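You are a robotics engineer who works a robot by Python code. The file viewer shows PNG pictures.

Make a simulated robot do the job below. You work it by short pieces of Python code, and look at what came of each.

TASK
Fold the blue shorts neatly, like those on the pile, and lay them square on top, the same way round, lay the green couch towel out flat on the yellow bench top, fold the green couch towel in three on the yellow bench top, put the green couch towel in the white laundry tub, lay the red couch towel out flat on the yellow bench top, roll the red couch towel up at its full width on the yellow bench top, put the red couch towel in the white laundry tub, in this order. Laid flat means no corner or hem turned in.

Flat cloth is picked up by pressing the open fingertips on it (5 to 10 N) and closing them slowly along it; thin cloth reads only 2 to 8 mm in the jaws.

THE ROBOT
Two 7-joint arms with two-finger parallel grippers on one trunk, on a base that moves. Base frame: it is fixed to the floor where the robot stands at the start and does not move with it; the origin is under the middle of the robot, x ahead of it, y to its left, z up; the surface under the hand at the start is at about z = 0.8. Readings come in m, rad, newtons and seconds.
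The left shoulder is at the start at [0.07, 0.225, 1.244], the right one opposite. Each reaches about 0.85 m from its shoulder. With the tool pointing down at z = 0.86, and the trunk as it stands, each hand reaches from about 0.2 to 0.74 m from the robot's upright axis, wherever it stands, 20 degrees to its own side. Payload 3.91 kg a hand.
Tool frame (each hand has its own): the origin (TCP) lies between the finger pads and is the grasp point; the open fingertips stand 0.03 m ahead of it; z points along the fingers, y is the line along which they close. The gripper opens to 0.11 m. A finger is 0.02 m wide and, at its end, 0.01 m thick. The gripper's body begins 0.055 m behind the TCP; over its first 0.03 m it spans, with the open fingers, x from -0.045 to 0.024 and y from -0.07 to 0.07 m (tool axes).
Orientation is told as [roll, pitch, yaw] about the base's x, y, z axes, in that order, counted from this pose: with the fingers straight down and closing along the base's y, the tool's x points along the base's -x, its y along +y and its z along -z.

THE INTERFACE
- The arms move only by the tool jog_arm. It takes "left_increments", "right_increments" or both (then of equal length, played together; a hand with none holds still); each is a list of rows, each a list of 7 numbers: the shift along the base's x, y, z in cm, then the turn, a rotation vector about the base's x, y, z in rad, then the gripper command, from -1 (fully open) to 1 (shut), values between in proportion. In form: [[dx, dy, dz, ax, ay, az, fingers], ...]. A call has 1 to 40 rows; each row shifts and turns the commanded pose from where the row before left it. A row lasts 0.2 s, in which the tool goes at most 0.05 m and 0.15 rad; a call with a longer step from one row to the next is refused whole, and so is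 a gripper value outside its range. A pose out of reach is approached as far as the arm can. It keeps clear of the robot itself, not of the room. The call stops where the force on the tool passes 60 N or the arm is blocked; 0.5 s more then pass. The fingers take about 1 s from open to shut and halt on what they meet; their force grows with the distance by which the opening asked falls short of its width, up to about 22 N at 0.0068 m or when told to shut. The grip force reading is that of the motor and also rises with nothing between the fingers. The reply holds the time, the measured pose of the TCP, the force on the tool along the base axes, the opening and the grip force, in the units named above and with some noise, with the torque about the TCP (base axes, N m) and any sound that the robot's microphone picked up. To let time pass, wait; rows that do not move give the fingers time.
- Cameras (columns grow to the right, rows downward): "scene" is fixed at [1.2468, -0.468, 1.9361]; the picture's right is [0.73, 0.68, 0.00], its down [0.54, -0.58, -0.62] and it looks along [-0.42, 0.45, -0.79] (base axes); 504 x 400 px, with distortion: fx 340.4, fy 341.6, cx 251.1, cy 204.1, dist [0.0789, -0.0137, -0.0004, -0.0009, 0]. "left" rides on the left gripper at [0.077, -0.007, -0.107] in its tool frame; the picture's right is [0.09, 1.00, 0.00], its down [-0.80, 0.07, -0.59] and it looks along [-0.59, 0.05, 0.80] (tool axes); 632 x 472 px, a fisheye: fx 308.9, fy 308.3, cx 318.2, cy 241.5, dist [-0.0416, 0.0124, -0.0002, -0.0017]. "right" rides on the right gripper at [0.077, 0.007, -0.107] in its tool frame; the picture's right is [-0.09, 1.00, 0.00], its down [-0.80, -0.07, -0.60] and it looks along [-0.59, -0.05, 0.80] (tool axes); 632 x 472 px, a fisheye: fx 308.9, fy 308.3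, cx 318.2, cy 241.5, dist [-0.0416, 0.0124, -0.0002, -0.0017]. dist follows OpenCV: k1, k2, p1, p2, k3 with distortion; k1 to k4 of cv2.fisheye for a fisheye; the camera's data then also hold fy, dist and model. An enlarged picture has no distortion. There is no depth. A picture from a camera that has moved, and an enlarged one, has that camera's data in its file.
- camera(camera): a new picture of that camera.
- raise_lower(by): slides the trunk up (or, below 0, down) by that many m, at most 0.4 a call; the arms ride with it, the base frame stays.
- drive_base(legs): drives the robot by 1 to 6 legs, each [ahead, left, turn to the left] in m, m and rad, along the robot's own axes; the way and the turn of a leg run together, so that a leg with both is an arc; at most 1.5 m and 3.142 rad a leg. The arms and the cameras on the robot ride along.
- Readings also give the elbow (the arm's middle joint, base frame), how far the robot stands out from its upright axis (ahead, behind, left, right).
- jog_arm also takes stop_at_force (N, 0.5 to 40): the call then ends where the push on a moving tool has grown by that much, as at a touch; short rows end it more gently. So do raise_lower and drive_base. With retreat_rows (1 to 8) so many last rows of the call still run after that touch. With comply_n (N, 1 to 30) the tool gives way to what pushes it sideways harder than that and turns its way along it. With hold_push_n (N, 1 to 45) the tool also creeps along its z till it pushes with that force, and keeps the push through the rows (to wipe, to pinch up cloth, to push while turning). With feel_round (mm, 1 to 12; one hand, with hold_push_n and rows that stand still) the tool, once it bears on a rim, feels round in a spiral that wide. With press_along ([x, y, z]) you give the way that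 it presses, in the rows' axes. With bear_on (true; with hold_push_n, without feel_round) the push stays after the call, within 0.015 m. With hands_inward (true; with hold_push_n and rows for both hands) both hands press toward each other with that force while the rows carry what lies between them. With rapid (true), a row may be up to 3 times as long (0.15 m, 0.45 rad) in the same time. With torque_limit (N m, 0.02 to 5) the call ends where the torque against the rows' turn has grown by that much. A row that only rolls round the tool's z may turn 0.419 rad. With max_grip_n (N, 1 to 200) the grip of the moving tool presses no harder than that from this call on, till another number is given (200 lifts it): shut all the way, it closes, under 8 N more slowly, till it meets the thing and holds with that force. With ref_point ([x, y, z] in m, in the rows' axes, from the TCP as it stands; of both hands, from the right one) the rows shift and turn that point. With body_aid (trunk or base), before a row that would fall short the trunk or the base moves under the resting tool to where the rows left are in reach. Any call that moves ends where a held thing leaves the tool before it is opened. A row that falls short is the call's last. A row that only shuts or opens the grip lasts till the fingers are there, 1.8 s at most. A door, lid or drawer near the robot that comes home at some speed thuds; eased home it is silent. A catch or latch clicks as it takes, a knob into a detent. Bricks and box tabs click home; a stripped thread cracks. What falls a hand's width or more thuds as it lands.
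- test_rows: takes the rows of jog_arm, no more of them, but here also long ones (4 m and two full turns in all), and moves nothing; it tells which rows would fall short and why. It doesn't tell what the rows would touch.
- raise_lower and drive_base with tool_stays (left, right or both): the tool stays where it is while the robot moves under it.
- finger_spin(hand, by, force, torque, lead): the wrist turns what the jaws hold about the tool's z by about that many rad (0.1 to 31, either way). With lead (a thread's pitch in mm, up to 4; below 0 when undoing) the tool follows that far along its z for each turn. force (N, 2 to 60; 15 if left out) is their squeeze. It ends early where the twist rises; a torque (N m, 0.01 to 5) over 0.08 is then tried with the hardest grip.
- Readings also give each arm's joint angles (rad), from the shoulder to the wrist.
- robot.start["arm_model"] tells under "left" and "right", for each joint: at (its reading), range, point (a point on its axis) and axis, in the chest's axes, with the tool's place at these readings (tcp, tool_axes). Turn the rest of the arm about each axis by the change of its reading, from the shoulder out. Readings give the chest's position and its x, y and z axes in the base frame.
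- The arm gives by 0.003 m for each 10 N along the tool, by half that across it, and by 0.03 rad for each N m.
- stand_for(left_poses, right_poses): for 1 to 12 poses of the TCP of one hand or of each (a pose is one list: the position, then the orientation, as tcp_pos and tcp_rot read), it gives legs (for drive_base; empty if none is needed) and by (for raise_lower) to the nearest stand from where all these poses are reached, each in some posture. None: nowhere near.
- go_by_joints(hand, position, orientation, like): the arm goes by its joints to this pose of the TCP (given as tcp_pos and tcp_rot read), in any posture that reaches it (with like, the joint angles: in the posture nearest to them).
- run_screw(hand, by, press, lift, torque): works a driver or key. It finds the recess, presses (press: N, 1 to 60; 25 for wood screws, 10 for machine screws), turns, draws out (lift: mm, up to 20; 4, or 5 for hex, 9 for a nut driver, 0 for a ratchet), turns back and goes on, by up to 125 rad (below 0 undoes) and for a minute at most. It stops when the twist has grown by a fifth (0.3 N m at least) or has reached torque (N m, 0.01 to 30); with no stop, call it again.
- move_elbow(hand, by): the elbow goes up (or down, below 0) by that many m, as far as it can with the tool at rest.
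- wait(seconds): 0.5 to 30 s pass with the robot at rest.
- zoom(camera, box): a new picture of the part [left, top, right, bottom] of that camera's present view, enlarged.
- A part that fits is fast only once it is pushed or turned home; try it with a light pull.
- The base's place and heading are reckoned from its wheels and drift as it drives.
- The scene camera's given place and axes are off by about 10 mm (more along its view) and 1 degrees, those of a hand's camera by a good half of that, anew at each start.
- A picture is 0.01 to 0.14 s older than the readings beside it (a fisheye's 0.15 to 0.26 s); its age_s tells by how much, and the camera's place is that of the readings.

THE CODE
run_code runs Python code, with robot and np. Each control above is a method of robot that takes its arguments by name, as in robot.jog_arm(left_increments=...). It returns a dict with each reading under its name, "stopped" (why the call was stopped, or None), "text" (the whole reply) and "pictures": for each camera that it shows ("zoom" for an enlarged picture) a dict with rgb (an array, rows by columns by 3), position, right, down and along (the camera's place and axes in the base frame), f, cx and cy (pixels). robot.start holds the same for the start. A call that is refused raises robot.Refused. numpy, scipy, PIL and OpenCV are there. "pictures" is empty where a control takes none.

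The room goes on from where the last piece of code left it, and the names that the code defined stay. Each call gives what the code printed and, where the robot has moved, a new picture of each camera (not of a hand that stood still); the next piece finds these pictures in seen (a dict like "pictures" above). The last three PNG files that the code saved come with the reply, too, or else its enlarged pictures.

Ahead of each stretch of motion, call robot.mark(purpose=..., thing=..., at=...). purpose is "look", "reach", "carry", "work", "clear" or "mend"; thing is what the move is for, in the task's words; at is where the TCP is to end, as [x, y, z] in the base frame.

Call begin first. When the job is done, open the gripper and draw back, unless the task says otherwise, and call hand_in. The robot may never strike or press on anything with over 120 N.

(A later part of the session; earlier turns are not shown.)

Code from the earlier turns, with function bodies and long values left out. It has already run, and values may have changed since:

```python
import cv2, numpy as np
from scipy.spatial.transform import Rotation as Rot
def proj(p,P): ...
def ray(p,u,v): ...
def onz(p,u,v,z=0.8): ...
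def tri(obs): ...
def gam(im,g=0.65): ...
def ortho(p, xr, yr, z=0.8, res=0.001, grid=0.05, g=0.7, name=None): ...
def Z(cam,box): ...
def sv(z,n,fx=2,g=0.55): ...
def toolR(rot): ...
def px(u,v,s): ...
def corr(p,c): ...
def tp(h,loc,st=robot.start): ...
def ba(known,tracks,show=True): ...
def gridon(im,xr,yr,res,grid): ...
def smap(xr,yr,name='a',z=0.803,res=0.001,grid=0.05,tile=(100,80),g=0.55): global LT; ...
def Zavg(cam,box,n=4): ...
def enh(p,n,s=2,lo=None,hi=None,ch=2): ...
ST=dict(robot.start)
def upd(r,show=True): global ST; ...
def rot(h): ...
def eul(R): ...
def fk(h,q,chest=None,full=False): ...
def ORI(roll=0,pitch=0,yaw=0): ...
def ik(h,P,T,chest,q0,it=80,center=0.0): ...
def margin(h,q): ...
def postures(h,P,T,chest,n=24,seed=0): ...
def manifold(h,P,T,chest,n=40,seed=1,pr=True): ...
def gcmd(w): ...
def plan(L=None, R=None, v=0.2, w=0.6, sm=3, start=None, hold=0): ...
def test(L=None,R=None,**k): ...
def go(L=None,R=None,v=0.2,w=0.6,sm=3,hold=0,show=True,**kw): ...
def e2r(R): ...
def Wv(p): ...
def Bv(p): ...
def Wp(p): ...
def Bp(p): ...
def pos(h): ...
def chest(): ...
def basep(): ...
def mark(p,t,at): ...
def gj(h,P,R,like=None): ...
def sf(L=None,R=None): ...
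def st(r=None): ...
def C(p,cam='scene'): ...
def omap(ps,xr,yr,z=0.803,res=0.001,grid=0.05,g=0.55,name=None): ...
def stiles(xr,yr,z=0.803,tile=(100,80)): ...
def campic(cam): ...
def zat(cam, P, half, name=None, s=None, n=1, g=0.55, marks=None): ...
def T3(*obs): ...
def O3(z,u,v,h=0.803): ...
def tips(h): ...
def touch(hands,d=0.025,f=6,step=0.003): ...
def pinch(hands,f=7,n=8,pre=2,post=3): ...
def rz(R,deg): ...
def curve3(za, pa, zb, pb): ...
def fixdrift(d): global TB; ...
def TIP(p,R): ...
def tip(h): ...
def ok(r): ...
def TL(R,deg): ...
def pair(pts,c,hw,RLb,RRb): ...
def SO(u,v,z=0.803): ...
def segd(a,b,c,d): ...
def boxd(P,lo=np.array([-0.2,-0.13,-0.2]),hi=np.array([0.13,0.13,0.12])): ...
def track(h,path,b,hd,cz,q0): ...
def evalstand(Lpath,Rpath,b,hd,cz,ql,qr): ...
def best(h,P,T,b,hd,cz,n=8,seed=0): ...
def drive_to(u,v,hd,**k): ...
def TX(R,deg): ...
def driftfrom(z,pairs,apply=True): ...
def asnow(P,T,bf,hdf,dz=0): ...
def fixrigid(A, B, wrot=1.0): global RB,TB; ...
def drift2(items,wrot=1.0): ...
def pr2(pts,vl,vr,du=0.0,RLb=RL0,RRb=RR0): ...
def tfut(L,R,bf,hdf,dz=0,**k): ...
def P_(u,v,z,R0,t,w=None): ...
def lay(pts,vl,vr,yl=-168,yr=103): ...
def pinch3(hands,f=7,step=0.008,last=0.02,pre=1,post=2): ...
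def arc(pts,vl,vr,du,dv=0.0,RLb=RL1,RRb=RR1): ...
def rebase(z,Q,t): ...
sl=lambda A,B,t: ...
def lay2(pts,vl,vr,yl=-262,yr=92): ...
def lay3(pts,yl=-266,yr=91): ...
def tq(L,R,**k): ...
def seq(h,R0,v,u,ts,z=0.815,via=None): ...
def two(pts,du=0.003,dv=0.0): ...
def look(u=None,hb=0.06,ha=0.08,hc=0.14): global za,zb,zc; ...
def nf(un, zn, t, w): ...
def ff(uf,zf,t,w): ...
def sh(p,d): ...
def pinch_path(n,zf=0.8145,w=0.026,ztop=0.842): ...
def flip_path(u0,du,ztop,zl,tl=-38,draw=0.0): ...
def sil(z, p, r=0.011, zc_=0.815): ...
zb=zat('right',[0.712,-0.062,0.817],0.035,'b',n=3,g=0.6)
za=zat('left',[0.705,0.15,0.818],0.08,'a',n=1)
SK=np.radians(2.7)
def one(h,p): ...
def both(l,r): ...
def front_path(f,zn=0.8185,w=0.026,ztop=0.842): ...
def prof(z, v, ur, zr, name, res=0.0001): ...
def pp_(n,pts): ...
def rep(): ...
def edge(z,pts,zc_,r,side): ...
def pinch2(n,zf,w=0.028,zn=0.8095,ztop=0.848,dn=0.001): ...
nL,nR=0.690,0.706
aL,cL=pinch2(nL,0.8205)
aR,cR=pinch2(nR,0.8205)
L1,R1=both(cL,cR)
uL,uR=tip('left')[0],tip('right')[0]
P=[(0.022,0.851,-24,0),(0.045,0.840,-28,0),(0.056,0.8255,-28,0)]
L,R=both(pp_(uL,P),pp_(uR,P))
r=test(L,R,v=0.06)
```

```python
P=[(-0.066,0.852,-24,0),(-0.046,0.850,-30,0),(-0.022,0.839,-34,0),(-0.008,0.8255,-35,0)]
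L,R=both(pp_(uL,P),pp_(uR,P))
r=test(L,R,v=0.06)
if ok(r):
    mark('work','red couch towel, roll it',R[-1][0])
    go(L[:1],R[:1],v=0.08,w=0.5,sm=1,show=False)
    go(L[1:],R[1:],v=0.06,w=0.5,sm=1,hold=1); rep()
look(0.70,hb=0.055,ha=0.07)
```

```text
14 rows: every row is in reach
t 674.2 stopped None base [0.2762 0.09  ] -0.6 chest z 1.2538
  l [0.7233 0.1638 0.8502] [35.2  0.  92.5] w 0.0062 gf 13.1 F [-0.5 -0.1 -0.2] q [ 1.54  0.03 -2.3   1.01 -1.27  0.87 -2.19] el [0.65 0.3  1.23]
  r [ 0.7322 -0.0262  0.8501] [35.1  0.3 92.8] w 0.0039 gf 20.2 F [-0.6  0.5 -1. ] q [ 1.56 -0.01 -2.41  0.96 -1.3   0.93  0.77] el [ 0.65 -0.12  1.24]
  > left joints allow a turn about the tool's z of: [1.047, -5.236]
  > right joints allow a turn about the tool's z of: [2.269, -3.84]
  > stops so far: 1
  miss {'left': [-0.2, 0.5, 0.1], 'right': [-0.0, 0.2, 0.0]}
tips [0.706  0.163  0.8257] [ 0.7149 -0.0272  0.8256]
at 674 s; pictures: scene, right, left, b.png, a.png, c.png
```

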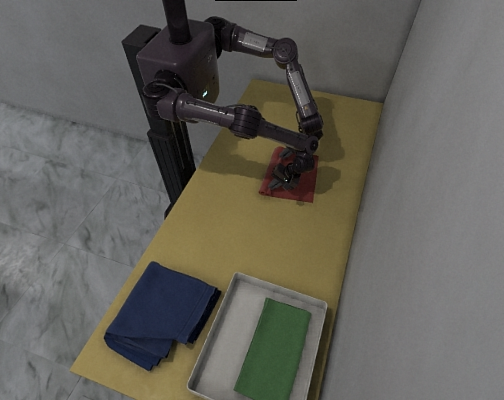

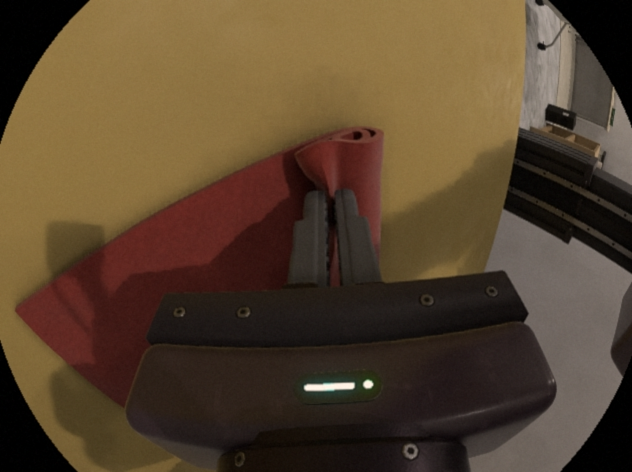

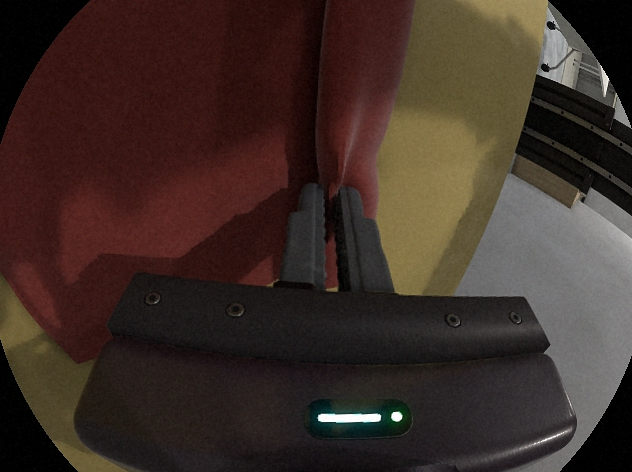

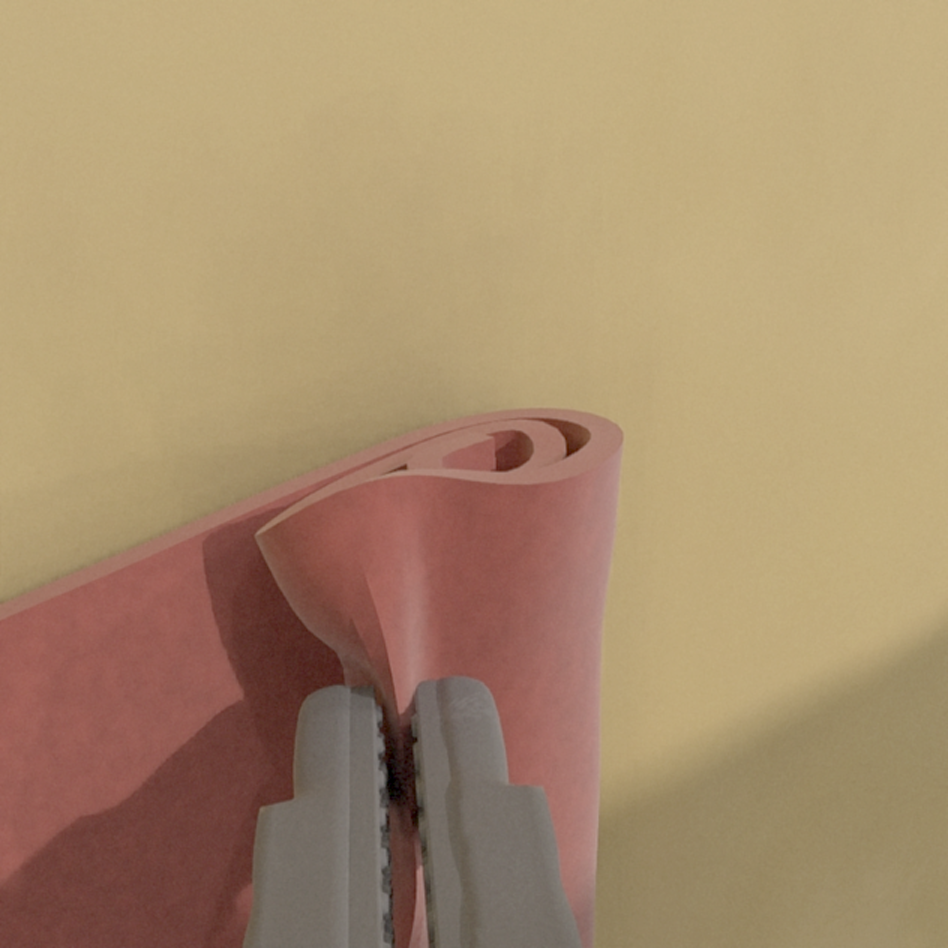

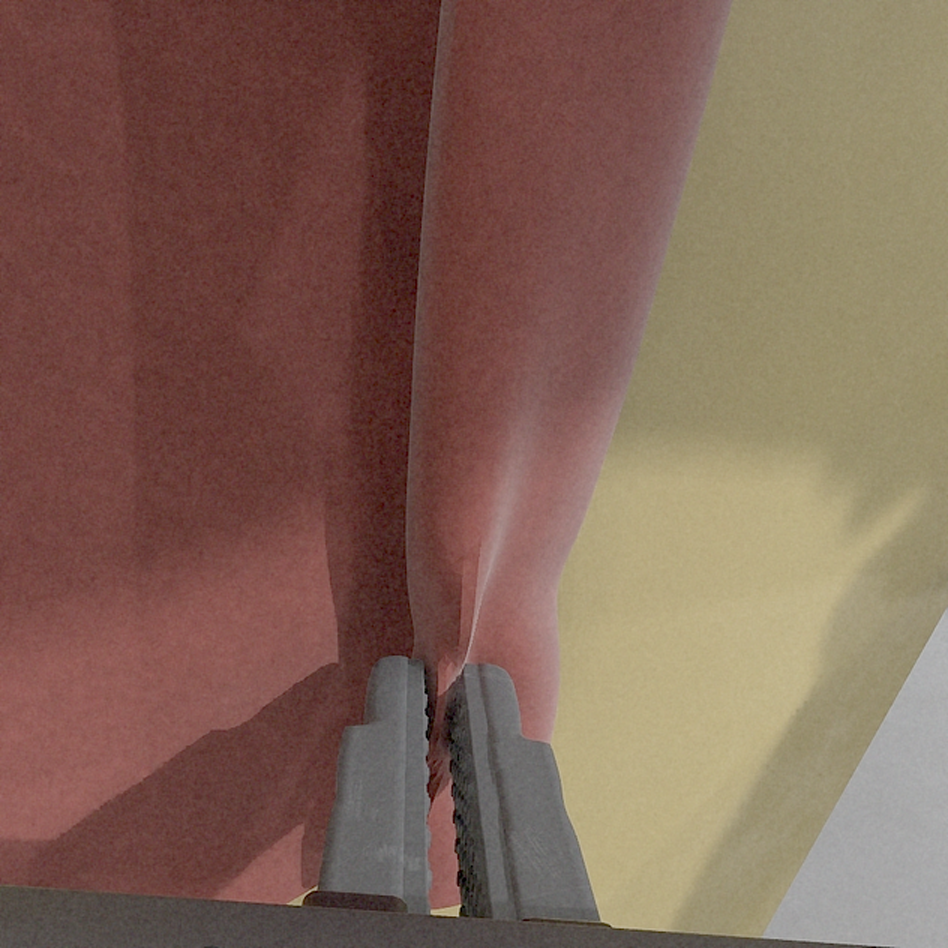

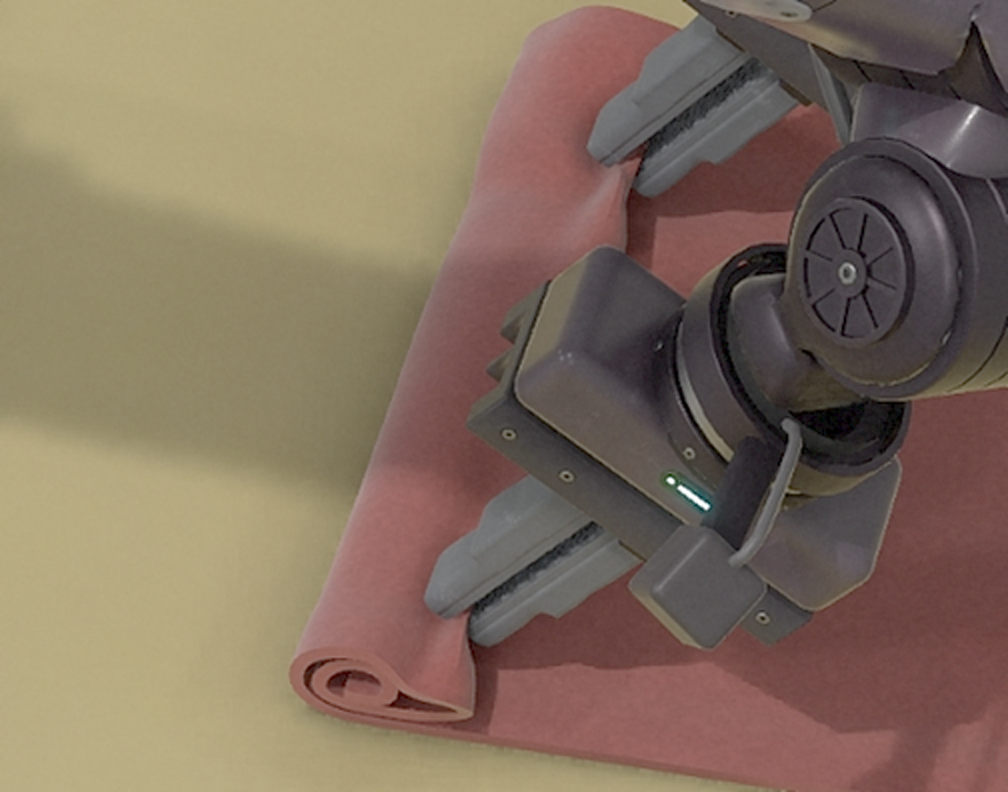

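```python
zc=zat('scene',[0.695,-0.062,0.815],0.05,'c',n=6,g=0.6)
prof(zc,-0.068,(0.645,0.745),(0.79,0.855),'a')
smap((0.6,0.95),(-0.13,0.27),'b',z=0.815,res=0.0006)
```

```text
at 674 s; pictures: c.png, a.png, b.png
```

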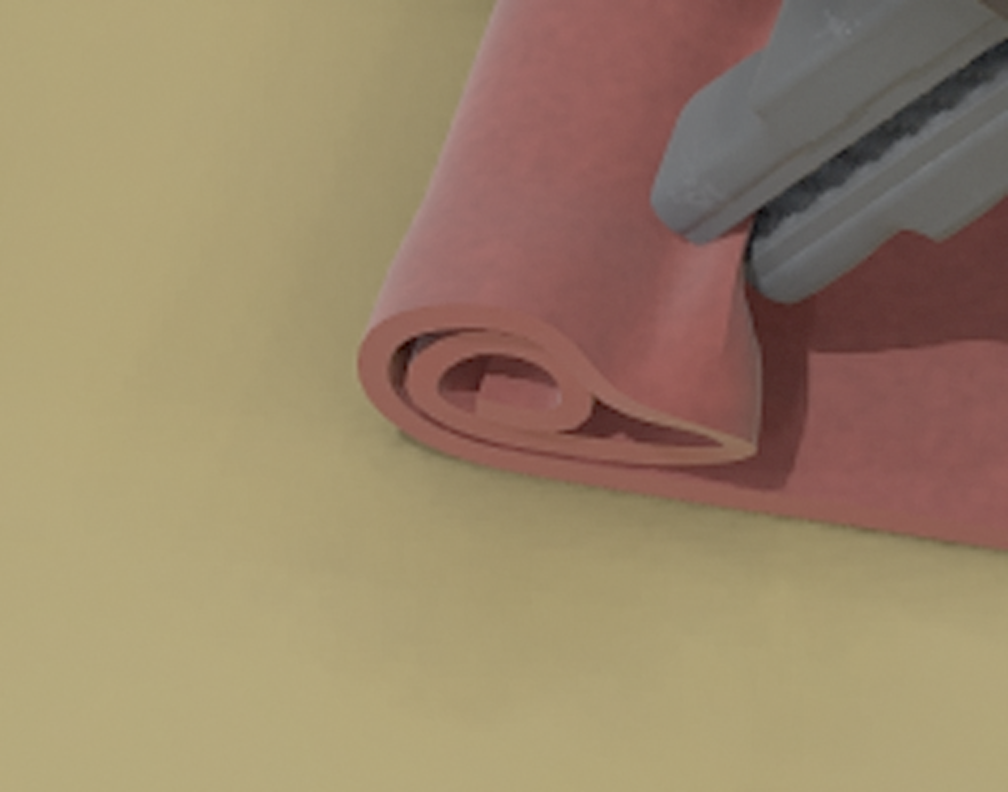

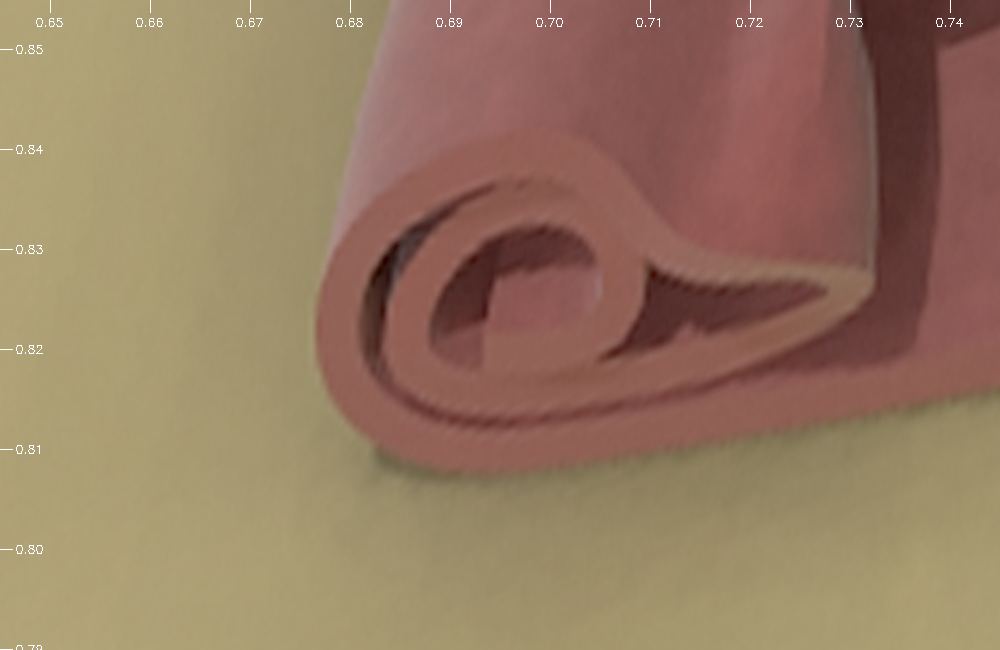

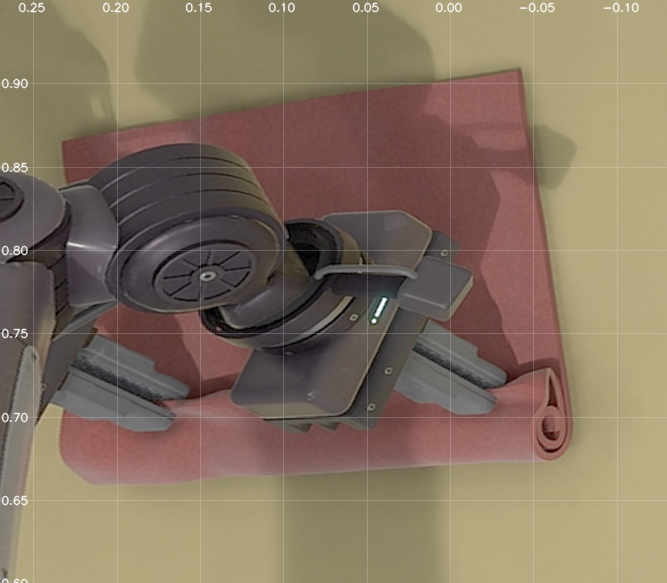

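```python
uL,uR=tip('left')[0],tip('right')[0]
def rel(u,z=0.8255,t=-35):
    f=ff(u+0.007,z-0.002,t,0.02)
    return [f,(u+0.006,z+0.016,t+10,0.026),(u-0.008,z+0.030,t*0.25,0.03),(u-0.03,z+0.028,8,0.03)]
L,R=both(rel(uL),rel(uR))
mark('reach','red couch towel, back of the roll',R[-1][0])
go(L[:1],R[:1],v=0.03,hold=1,show=False)
go(L[1:],R[1:],v=0.08,w=0.6,sm=1,hold=1)
zb=zat('right',[0.69,-0.04,0.818],0.065,'b',n=1)
za=zat('left',[0.68,0.14,0.818],0.08,'a',n=1)
smap((0.6,0.95),(-0.13,0.27),'c',z=0.815,res=0.0006)
```

```text
t 677.8 stopped None base [0.2762 0.09  ] -0.6 chest z 1.2538
  l [0.6722 0.1609 0.8832] [-8.1 -0.1 92.6] w 0.0283 gf 0.1 F [-0.6  0.3 -1. ] q [ 1.72  0.39 -2.12  2.   -1.07 -0.21 -1.53] el [0.64 0.41 1.29]
  r [ 0.6804 -0.0289  0.883 ] [-7.9 -0.2 92.8] w 0.0296 gf 0.1 F [-0.3  0.  -0.2] q [ 1.76  0.52 -2.18  2.04 -1.   -0.21  1.38] el [ 0.61 -0.27  1.29]
  > left joints allow a turn about the tool's z of: [1.571, -4.712]
  > right joints allow a turn about the tool's z of: [1.745, -4.538]
  > stops so far: 1
  miss {'left': [0.3, 0.1, -0.0], 'right': [-0.4, -0.1, -0.2]}
at 678 s; pictures: scene, right, left, b.png, a.png, c.png
```

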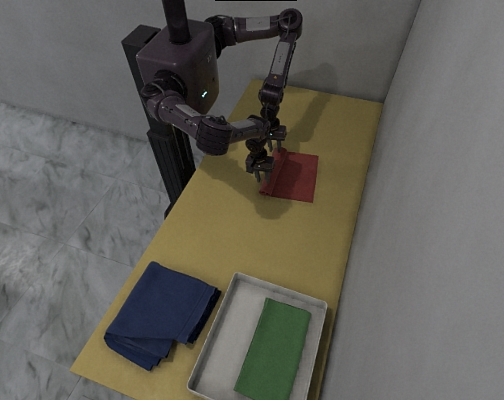

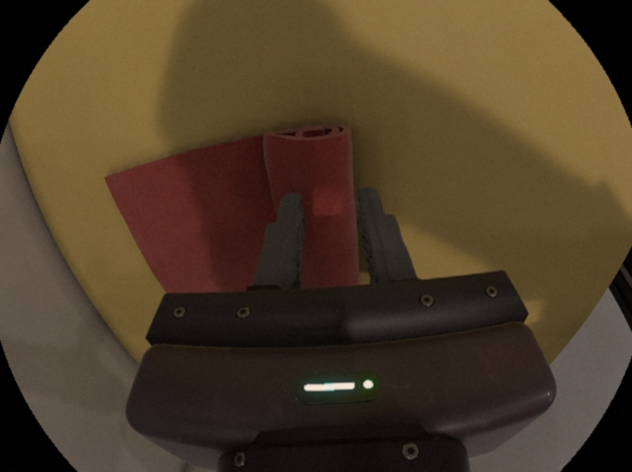

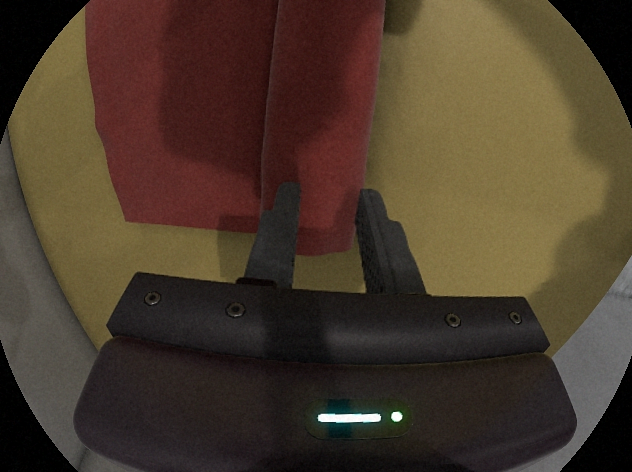

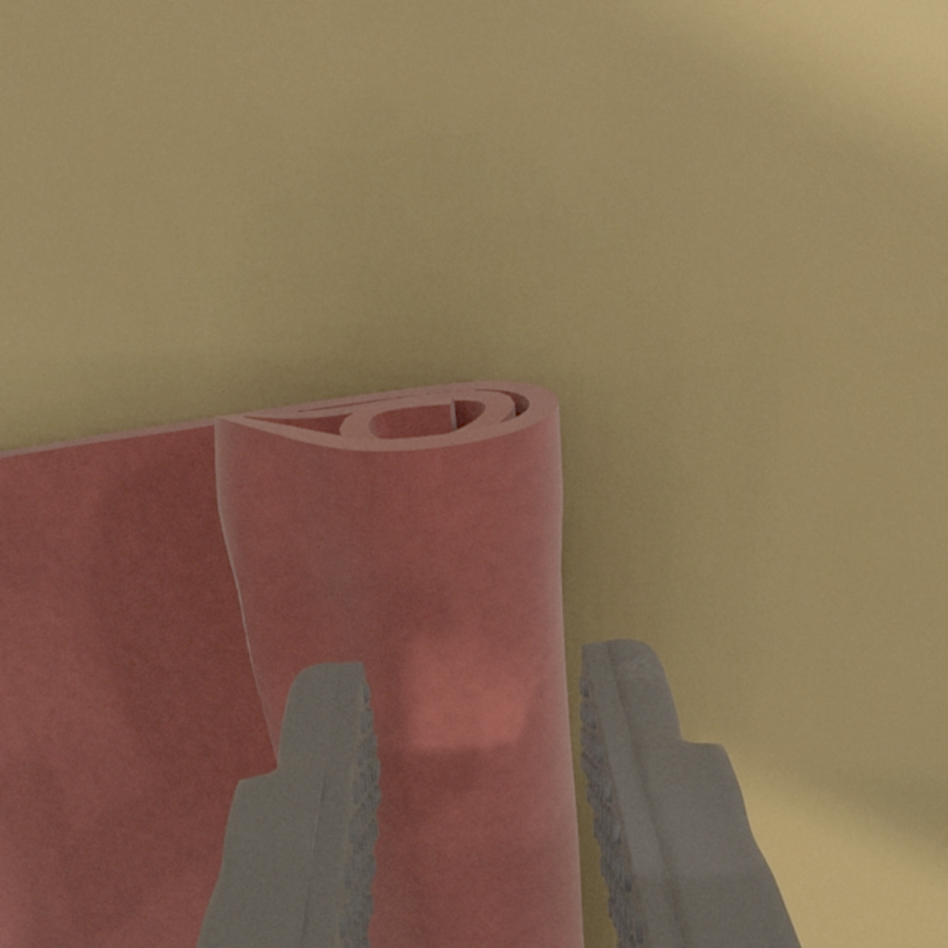

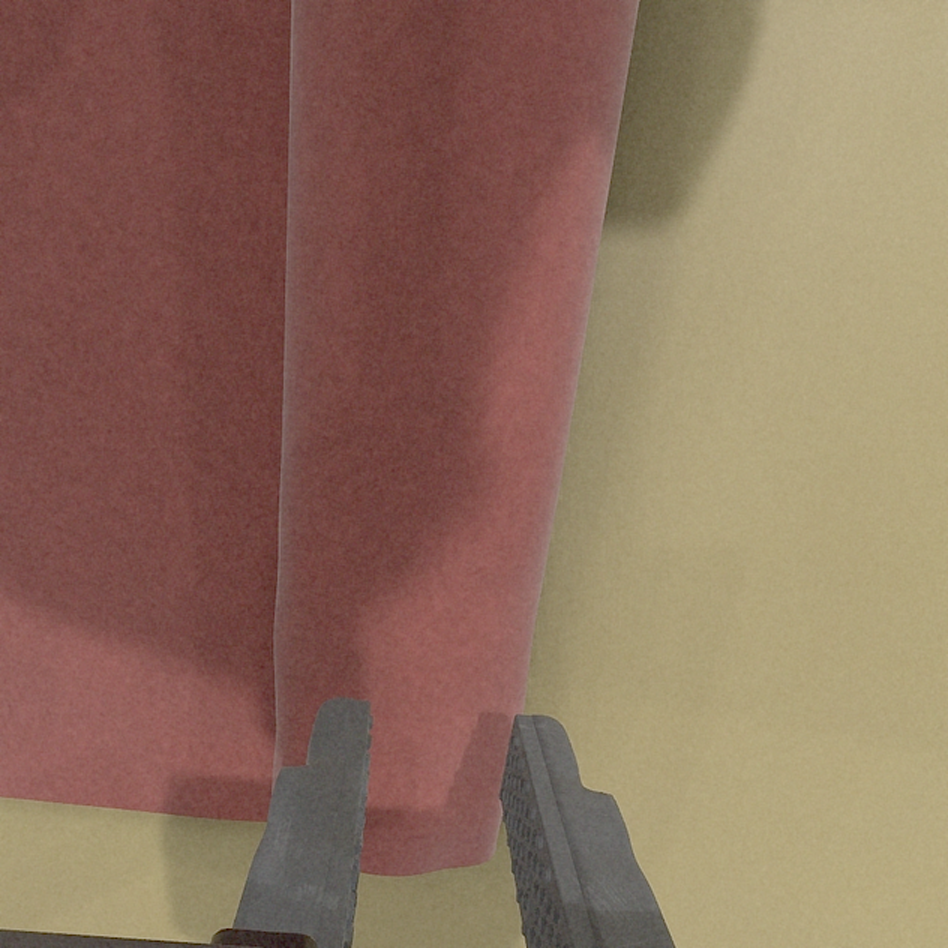

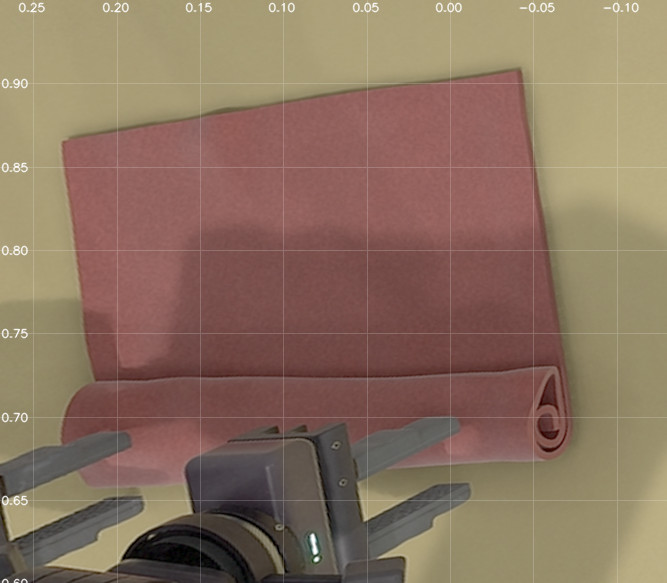

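```python
mark('mend','red couch towel, tighten the roll',[0.715,0.175,0.88])
ax=Wv(rot('left')[:,2]) if 'Wv' in globals() else None
```

```text
at 678 s; pictures: none, as the robot has not moved
```

```python
CV=0.073; HS=0.098
def one(h,p):
    sg=1 if h=='left' else -1; out=[]
    for u,z,t,w in p:
        a=Rot.from_euler('z',SK).as_matrix()@TL(ORI(0,0,-90*sg),t)
        out.append((TIP([u,CV+(u-0.70)*np.tan(SK)+sg*HS,z],a),a,w))
    return out
Lf=one('left',[(0.712,0.856,-10,0.026)]); Rf=one('right',[(0.70,0.856,0,0.028),(0.716,0.854,-10,0.026)])
mid=((pos('left')+Lf[0][0])/2+np.array([0,0.004,0.004]),ORI(0,0,182.7),0.028)
r=test([mid]+Lf,Rf,w=0.72)
if ok(r):
    go([mid]+Lf,Rf,v=0.1,w=0.72,sm=1,hold=1)
    za=zat('left',[0.69,0.205,0.818],0.055,'a',n=2)
    zb=zat('right',[0.70,-0.05,0.818],0.055,'b',n=2)
```

```text
24 rows: every row is in reach
t 682.8 stopped None base [0.2762 0.09  ] -0.6 chest z 1.2535
  l [0.7171 0.1719 0.8853] [-10.1   0.3 -87.3] w 0.0252 gf 0.1 F [-0.4 -0.1 -1.1] q [ 1.63  0.39 -2.    1.62 -1.22  0.2   1.28] el [0.64 0.41 1.26]
  r [ 0.7217 -0.0234  0.8837] [ 9.6  0.  92.8] w 0.0265 gf 0.1 F [-0.2 -1.4  0.3] q [ 1.72  0.39 -2.14  1.64 -1.12  0.26  1.17] el [ 0.63 -0.24  1.29]
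  > left joints allow a turn about the tool's z of: [4.538, -1.745]
  > right joints allow a turn about the tool's z of: [1.92, -4.363]
  > stops so far: 1
  miss {'left': [-0.1, 0.1, -0.2], 'right': [0.5, 0.6, 0.2]}
at 683 s; pictures: scene, right, left, a.png, b.png
```

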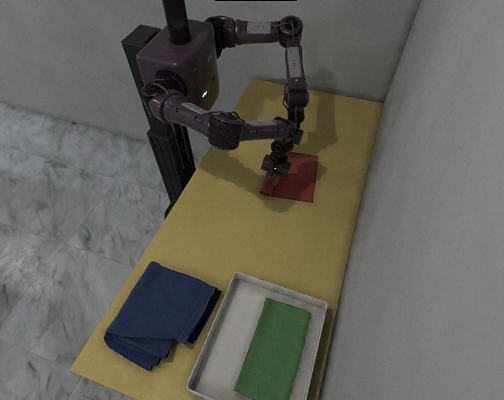

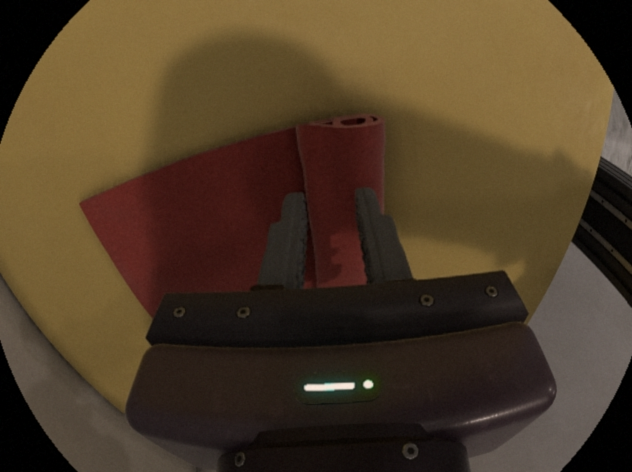

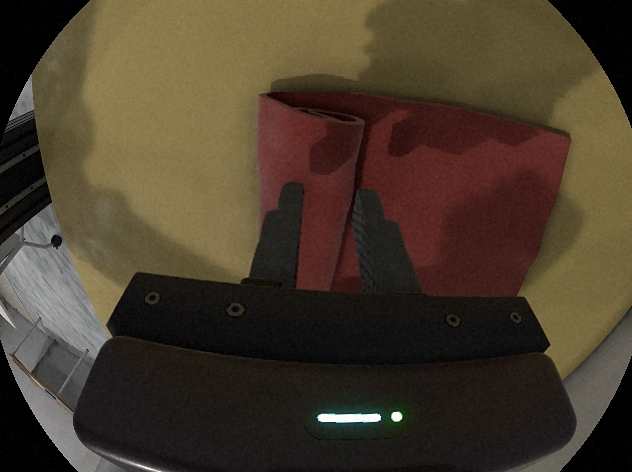

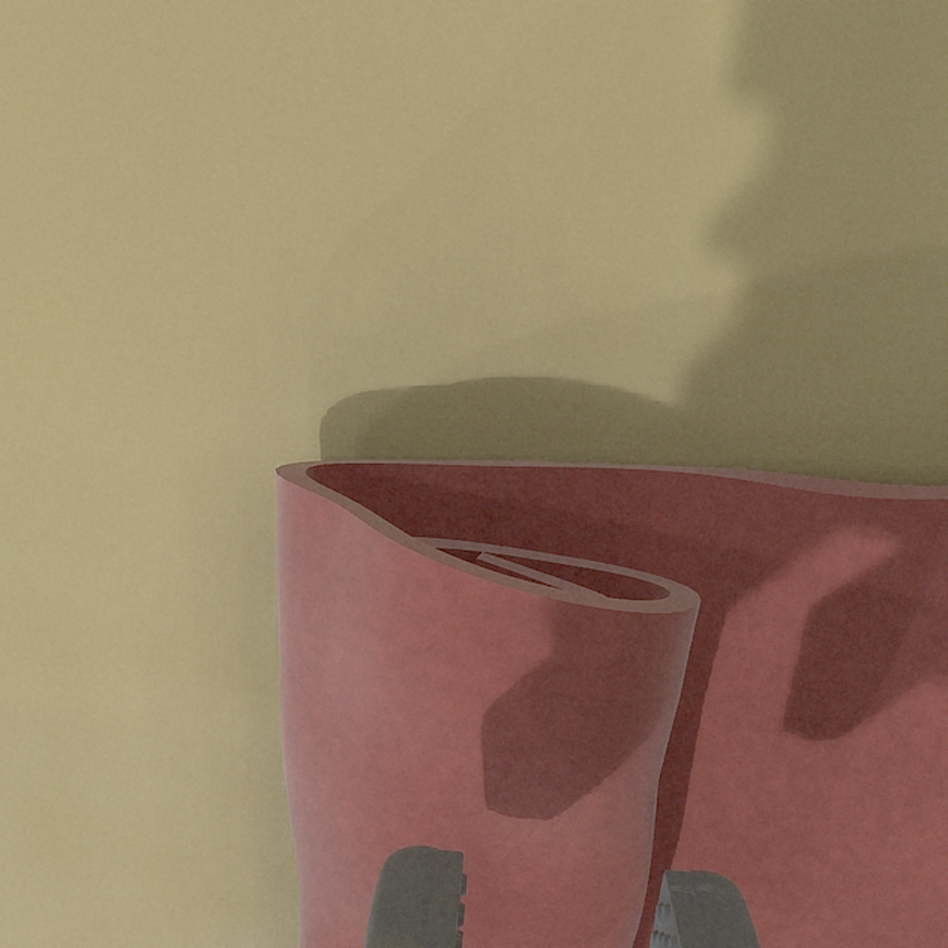

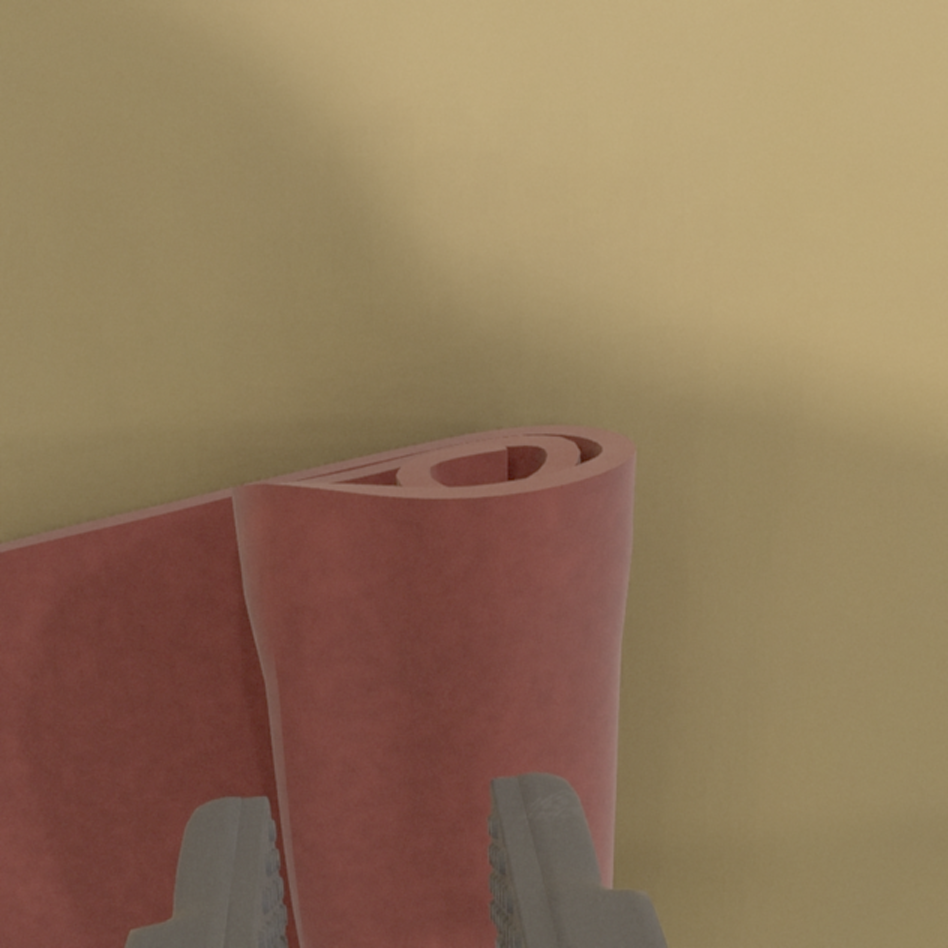

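```python
print('L',edge(za,[(278,470),(286,760),(300,940)],0.813,0.008,-1),edge(za,[(700,600),(660,780),(640,930)],0.82,0.012,1),O3(za,415,540,0.815))
print('R',edge(zb,[(636,450),(622,650),(612,880)],0.818,0.015,-1),edge(zb,[(233,497),(268,700),(297,930)],0.812,0.005,1))
def pinch4(un,zn,uf,zf,t_end,ztop=0.852):
    w=np.hypot(uf-un,zf-zn); t=np.degrees(np.arctan2(zf-zn,uf-un))
    app=[ff(uf-0.004,ztop+0.004,t-4,w),ff(uf,zf,t,w)]
    cl=[ff(uf-0.001,zf,t*0.6+t_end*0.4,w*0.72),ff(uf-0.002,zf+0.0005,t_end,0.011)[:3]+(0,)]
    return app,cl
aL,cL=pinch4(0.672,0.8135,0.699,0.823,4); aR,cR=pinch4(0.671,0.8095,0.696,0.8245,12)
L,R=both(aL,aR); L1,R1=both(cL,cR)
print(aL,aR); r=test(L+L1,R+R1)
if ok(r):
    mark('reach','red couch towel, back of the roll',R[-1][0])
    go(L,R,v=0.1,w=0.6,sm=2 and 1,show=False); print(ST['stopped'],ST['left_contact_force'],ST['right_contact_force'])
    mark('work','red couch towel, roll it',R1[-1][0])
    go(L1,R1,v=0.025,w=0.4,sm=1,hold=3,show=False)
    print(ST['stopped'],[ST[h+k] for h in('left','right') for k in('_grip_width','_finger_force')]); rep()
def look(u,h=0.055,hc=0.14):
    global za,zb,zc
    za=zat('left',[u,tip('left')[1]+0.03,0.82],h,'a',n=1); zb=zat('right',[u,tip('right')[1]-0.03,0.82],h,'b',n=1); zc=zat('scene',[u,0.06,0.815],hc,'c',n=2)
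look(0.695)
```

```text
L [[0.6572, 0.213], [0.6592, 0.168], [0.6626, 0.133]] [[0.7216, 0.207], [0.7217, 0.18], [0.7239, 0.154]] [0.6786 0.2071 0.815 ]
R [[0.6744, -0.061], [0.674, -0.033], [0.6724, 0.007]] [[0.7282, -0.059], [0.7257, -0.029], [0.7241, 0.012]]
[(np.float64(0.6812015420712078), np.float64(0.8522032831568115), np.float64(15.384515679357804), np.float64(0.028622543562723323)), (np.float64(0.6855), np.float64(0.81825), np.float64(19.384515679357804), np.float64(0.028622543562723323))] [(np.float64(0.6790072758186713), np.float64(0.8493902255448529), np.float64(26.96375653207364), np.float64(0.029154759474226435)), (np.float64(0.6835), np.float64(0.817), np.float64(30.96375653207364), np.float64(0.029154759474226435))]
11 rows: every row is in reach
None [1.3, 0.5, 1.0] [-1.3, -0.6, 1.6]
None [0.0036, 21.8, 0.0065, 16.5]
tips [0.6918 0.1703 0.8236] [ 0.689  -0.0245  0.8238]
at 688 s; pictures: scene, right, left, a.png, b.png, c.png
```

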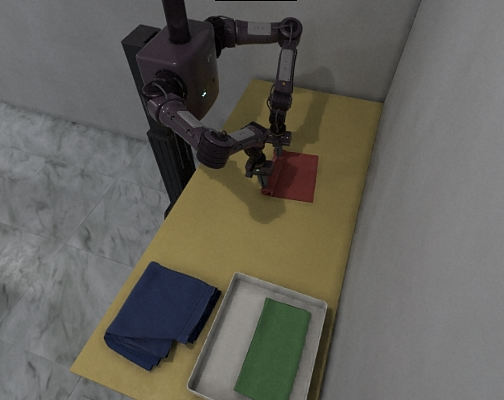

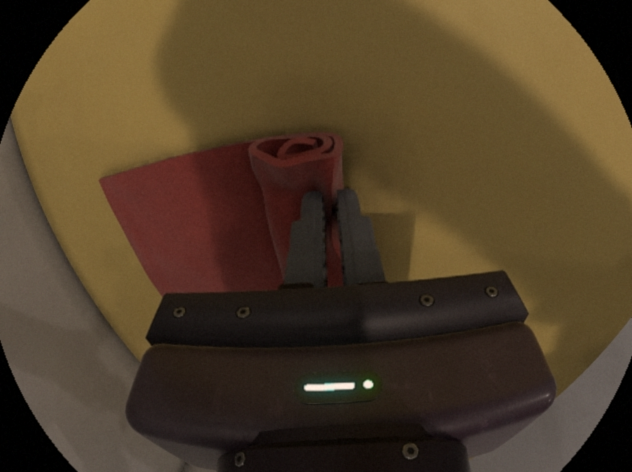

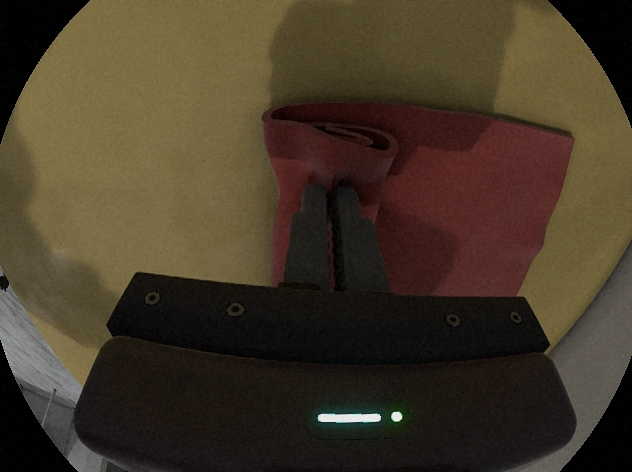

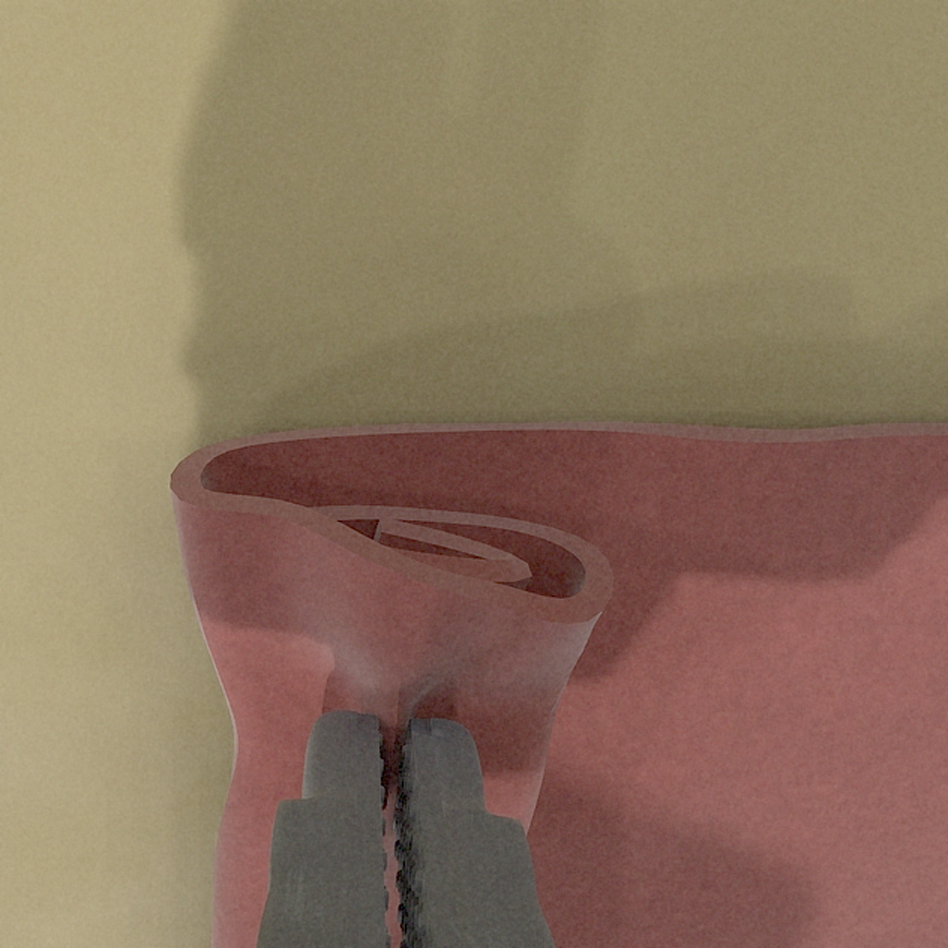

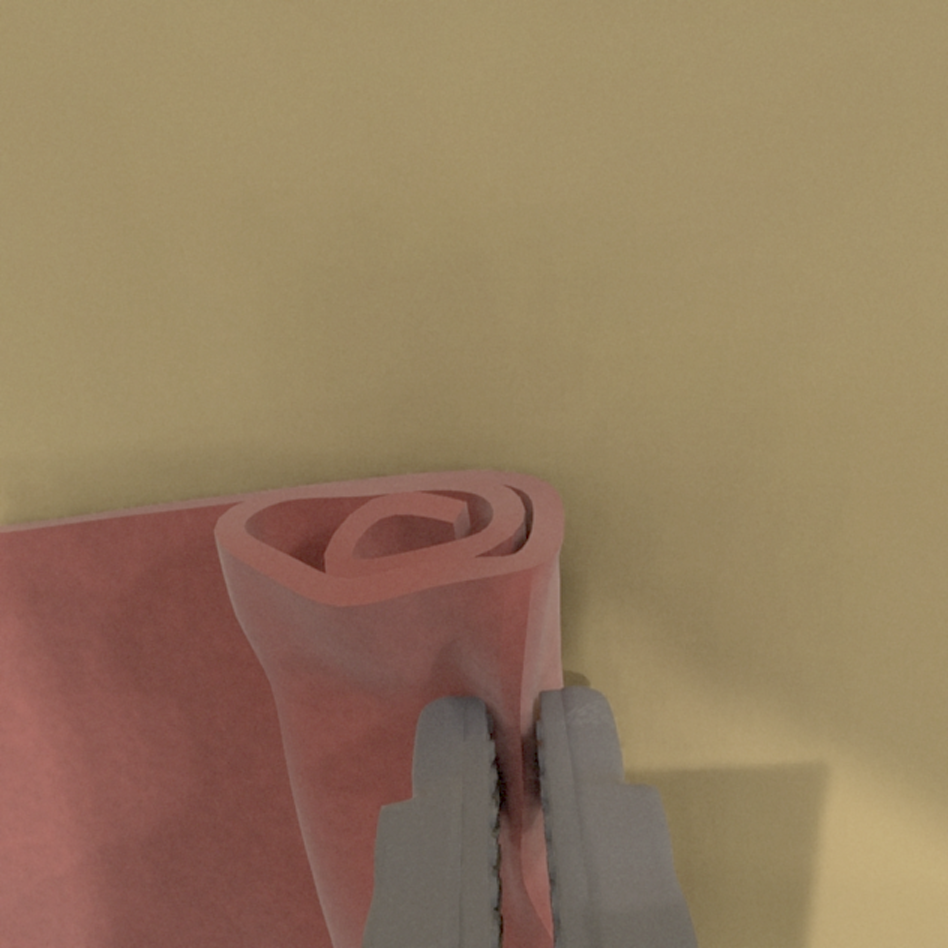

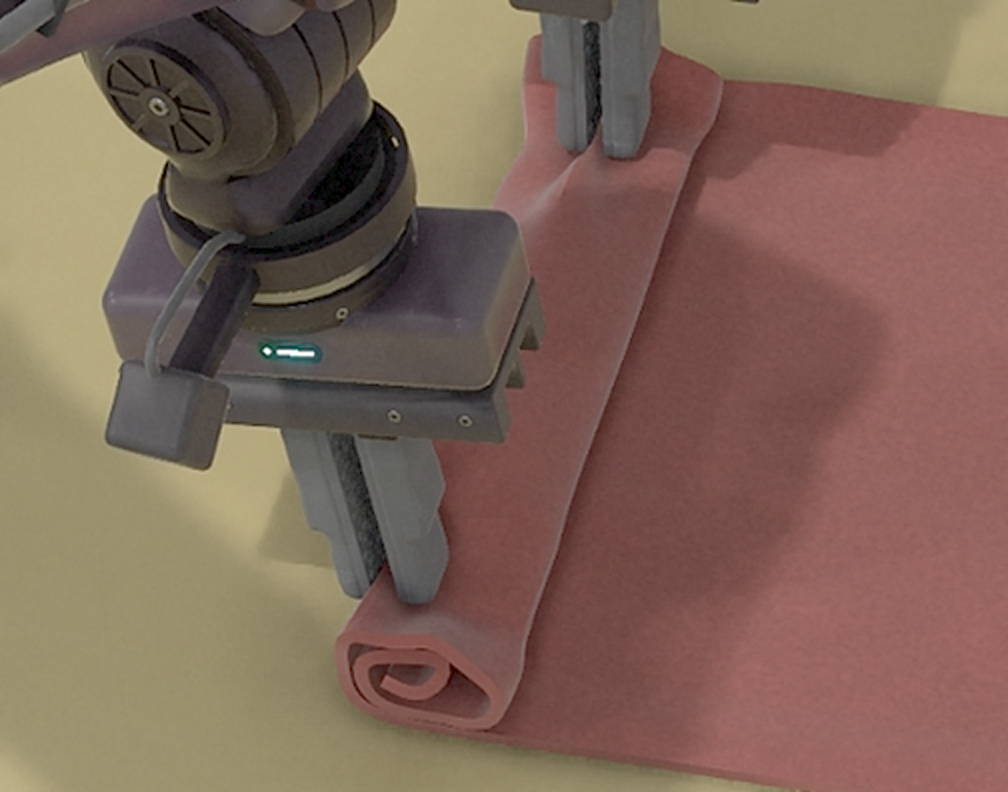

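```python
SK=np.radians(2.0)
u0=0.690
P=[(-0.004,0.840,-6,0),(-0.026,0.853,-18,0),(-0.056,0.848,-24,0)]
L,R=both(pp_(u0-0.003,P),pp_(u0+0.003,P))
mark('work','red couch towel, roll it',R[-1][0])
go(L,R,v=0.06,w=0.5,sm=1,hold=1); rep()
look(0.645)
smap((0.58,0.93),(-0.13,0.27),'c',z=0.815,res=0.0006)
```

```text
t 689.7 stopped None base [0.2762 0.09  ] -0.6 chest z 1.255
  l [0.644  0.1693 0.8749] [-23.7   0.1 -88. ] w 0.0034 gf 21.9 F [ 1.2  0.3 -0.4] q [ 1.56  0.4  -1.99  1.68 -1.25  0.34  1.31] el [0.64 0.41 1.24]
  r [ 0.6495 -0.0267  0.8756] [24.2 -0.2 92.1] w 0.006 gf 15.5 F [0.4 1.  0.1] q [ 1.61  0.42 -2.06  1.68 -1.25  0.37  1.16] el [ 0.63 -0.25  1.26]
  > left joints allow a turn about the tool's z of: [4.538, -1.745]
  > right joints allow a turn about the tool's z of: [1.92, -4.363]
  > stops so far: 1
  miss {'left': [0.8, 0.3, -0.5], 'right': [0.3, 0.0, 0.2]}
tips [0.6319 0.169  0.8474] [ 0.6372 -0.0271  0.8482]
at 690 s; pictures: scene, right, left, a.png, b.png, c.png
```

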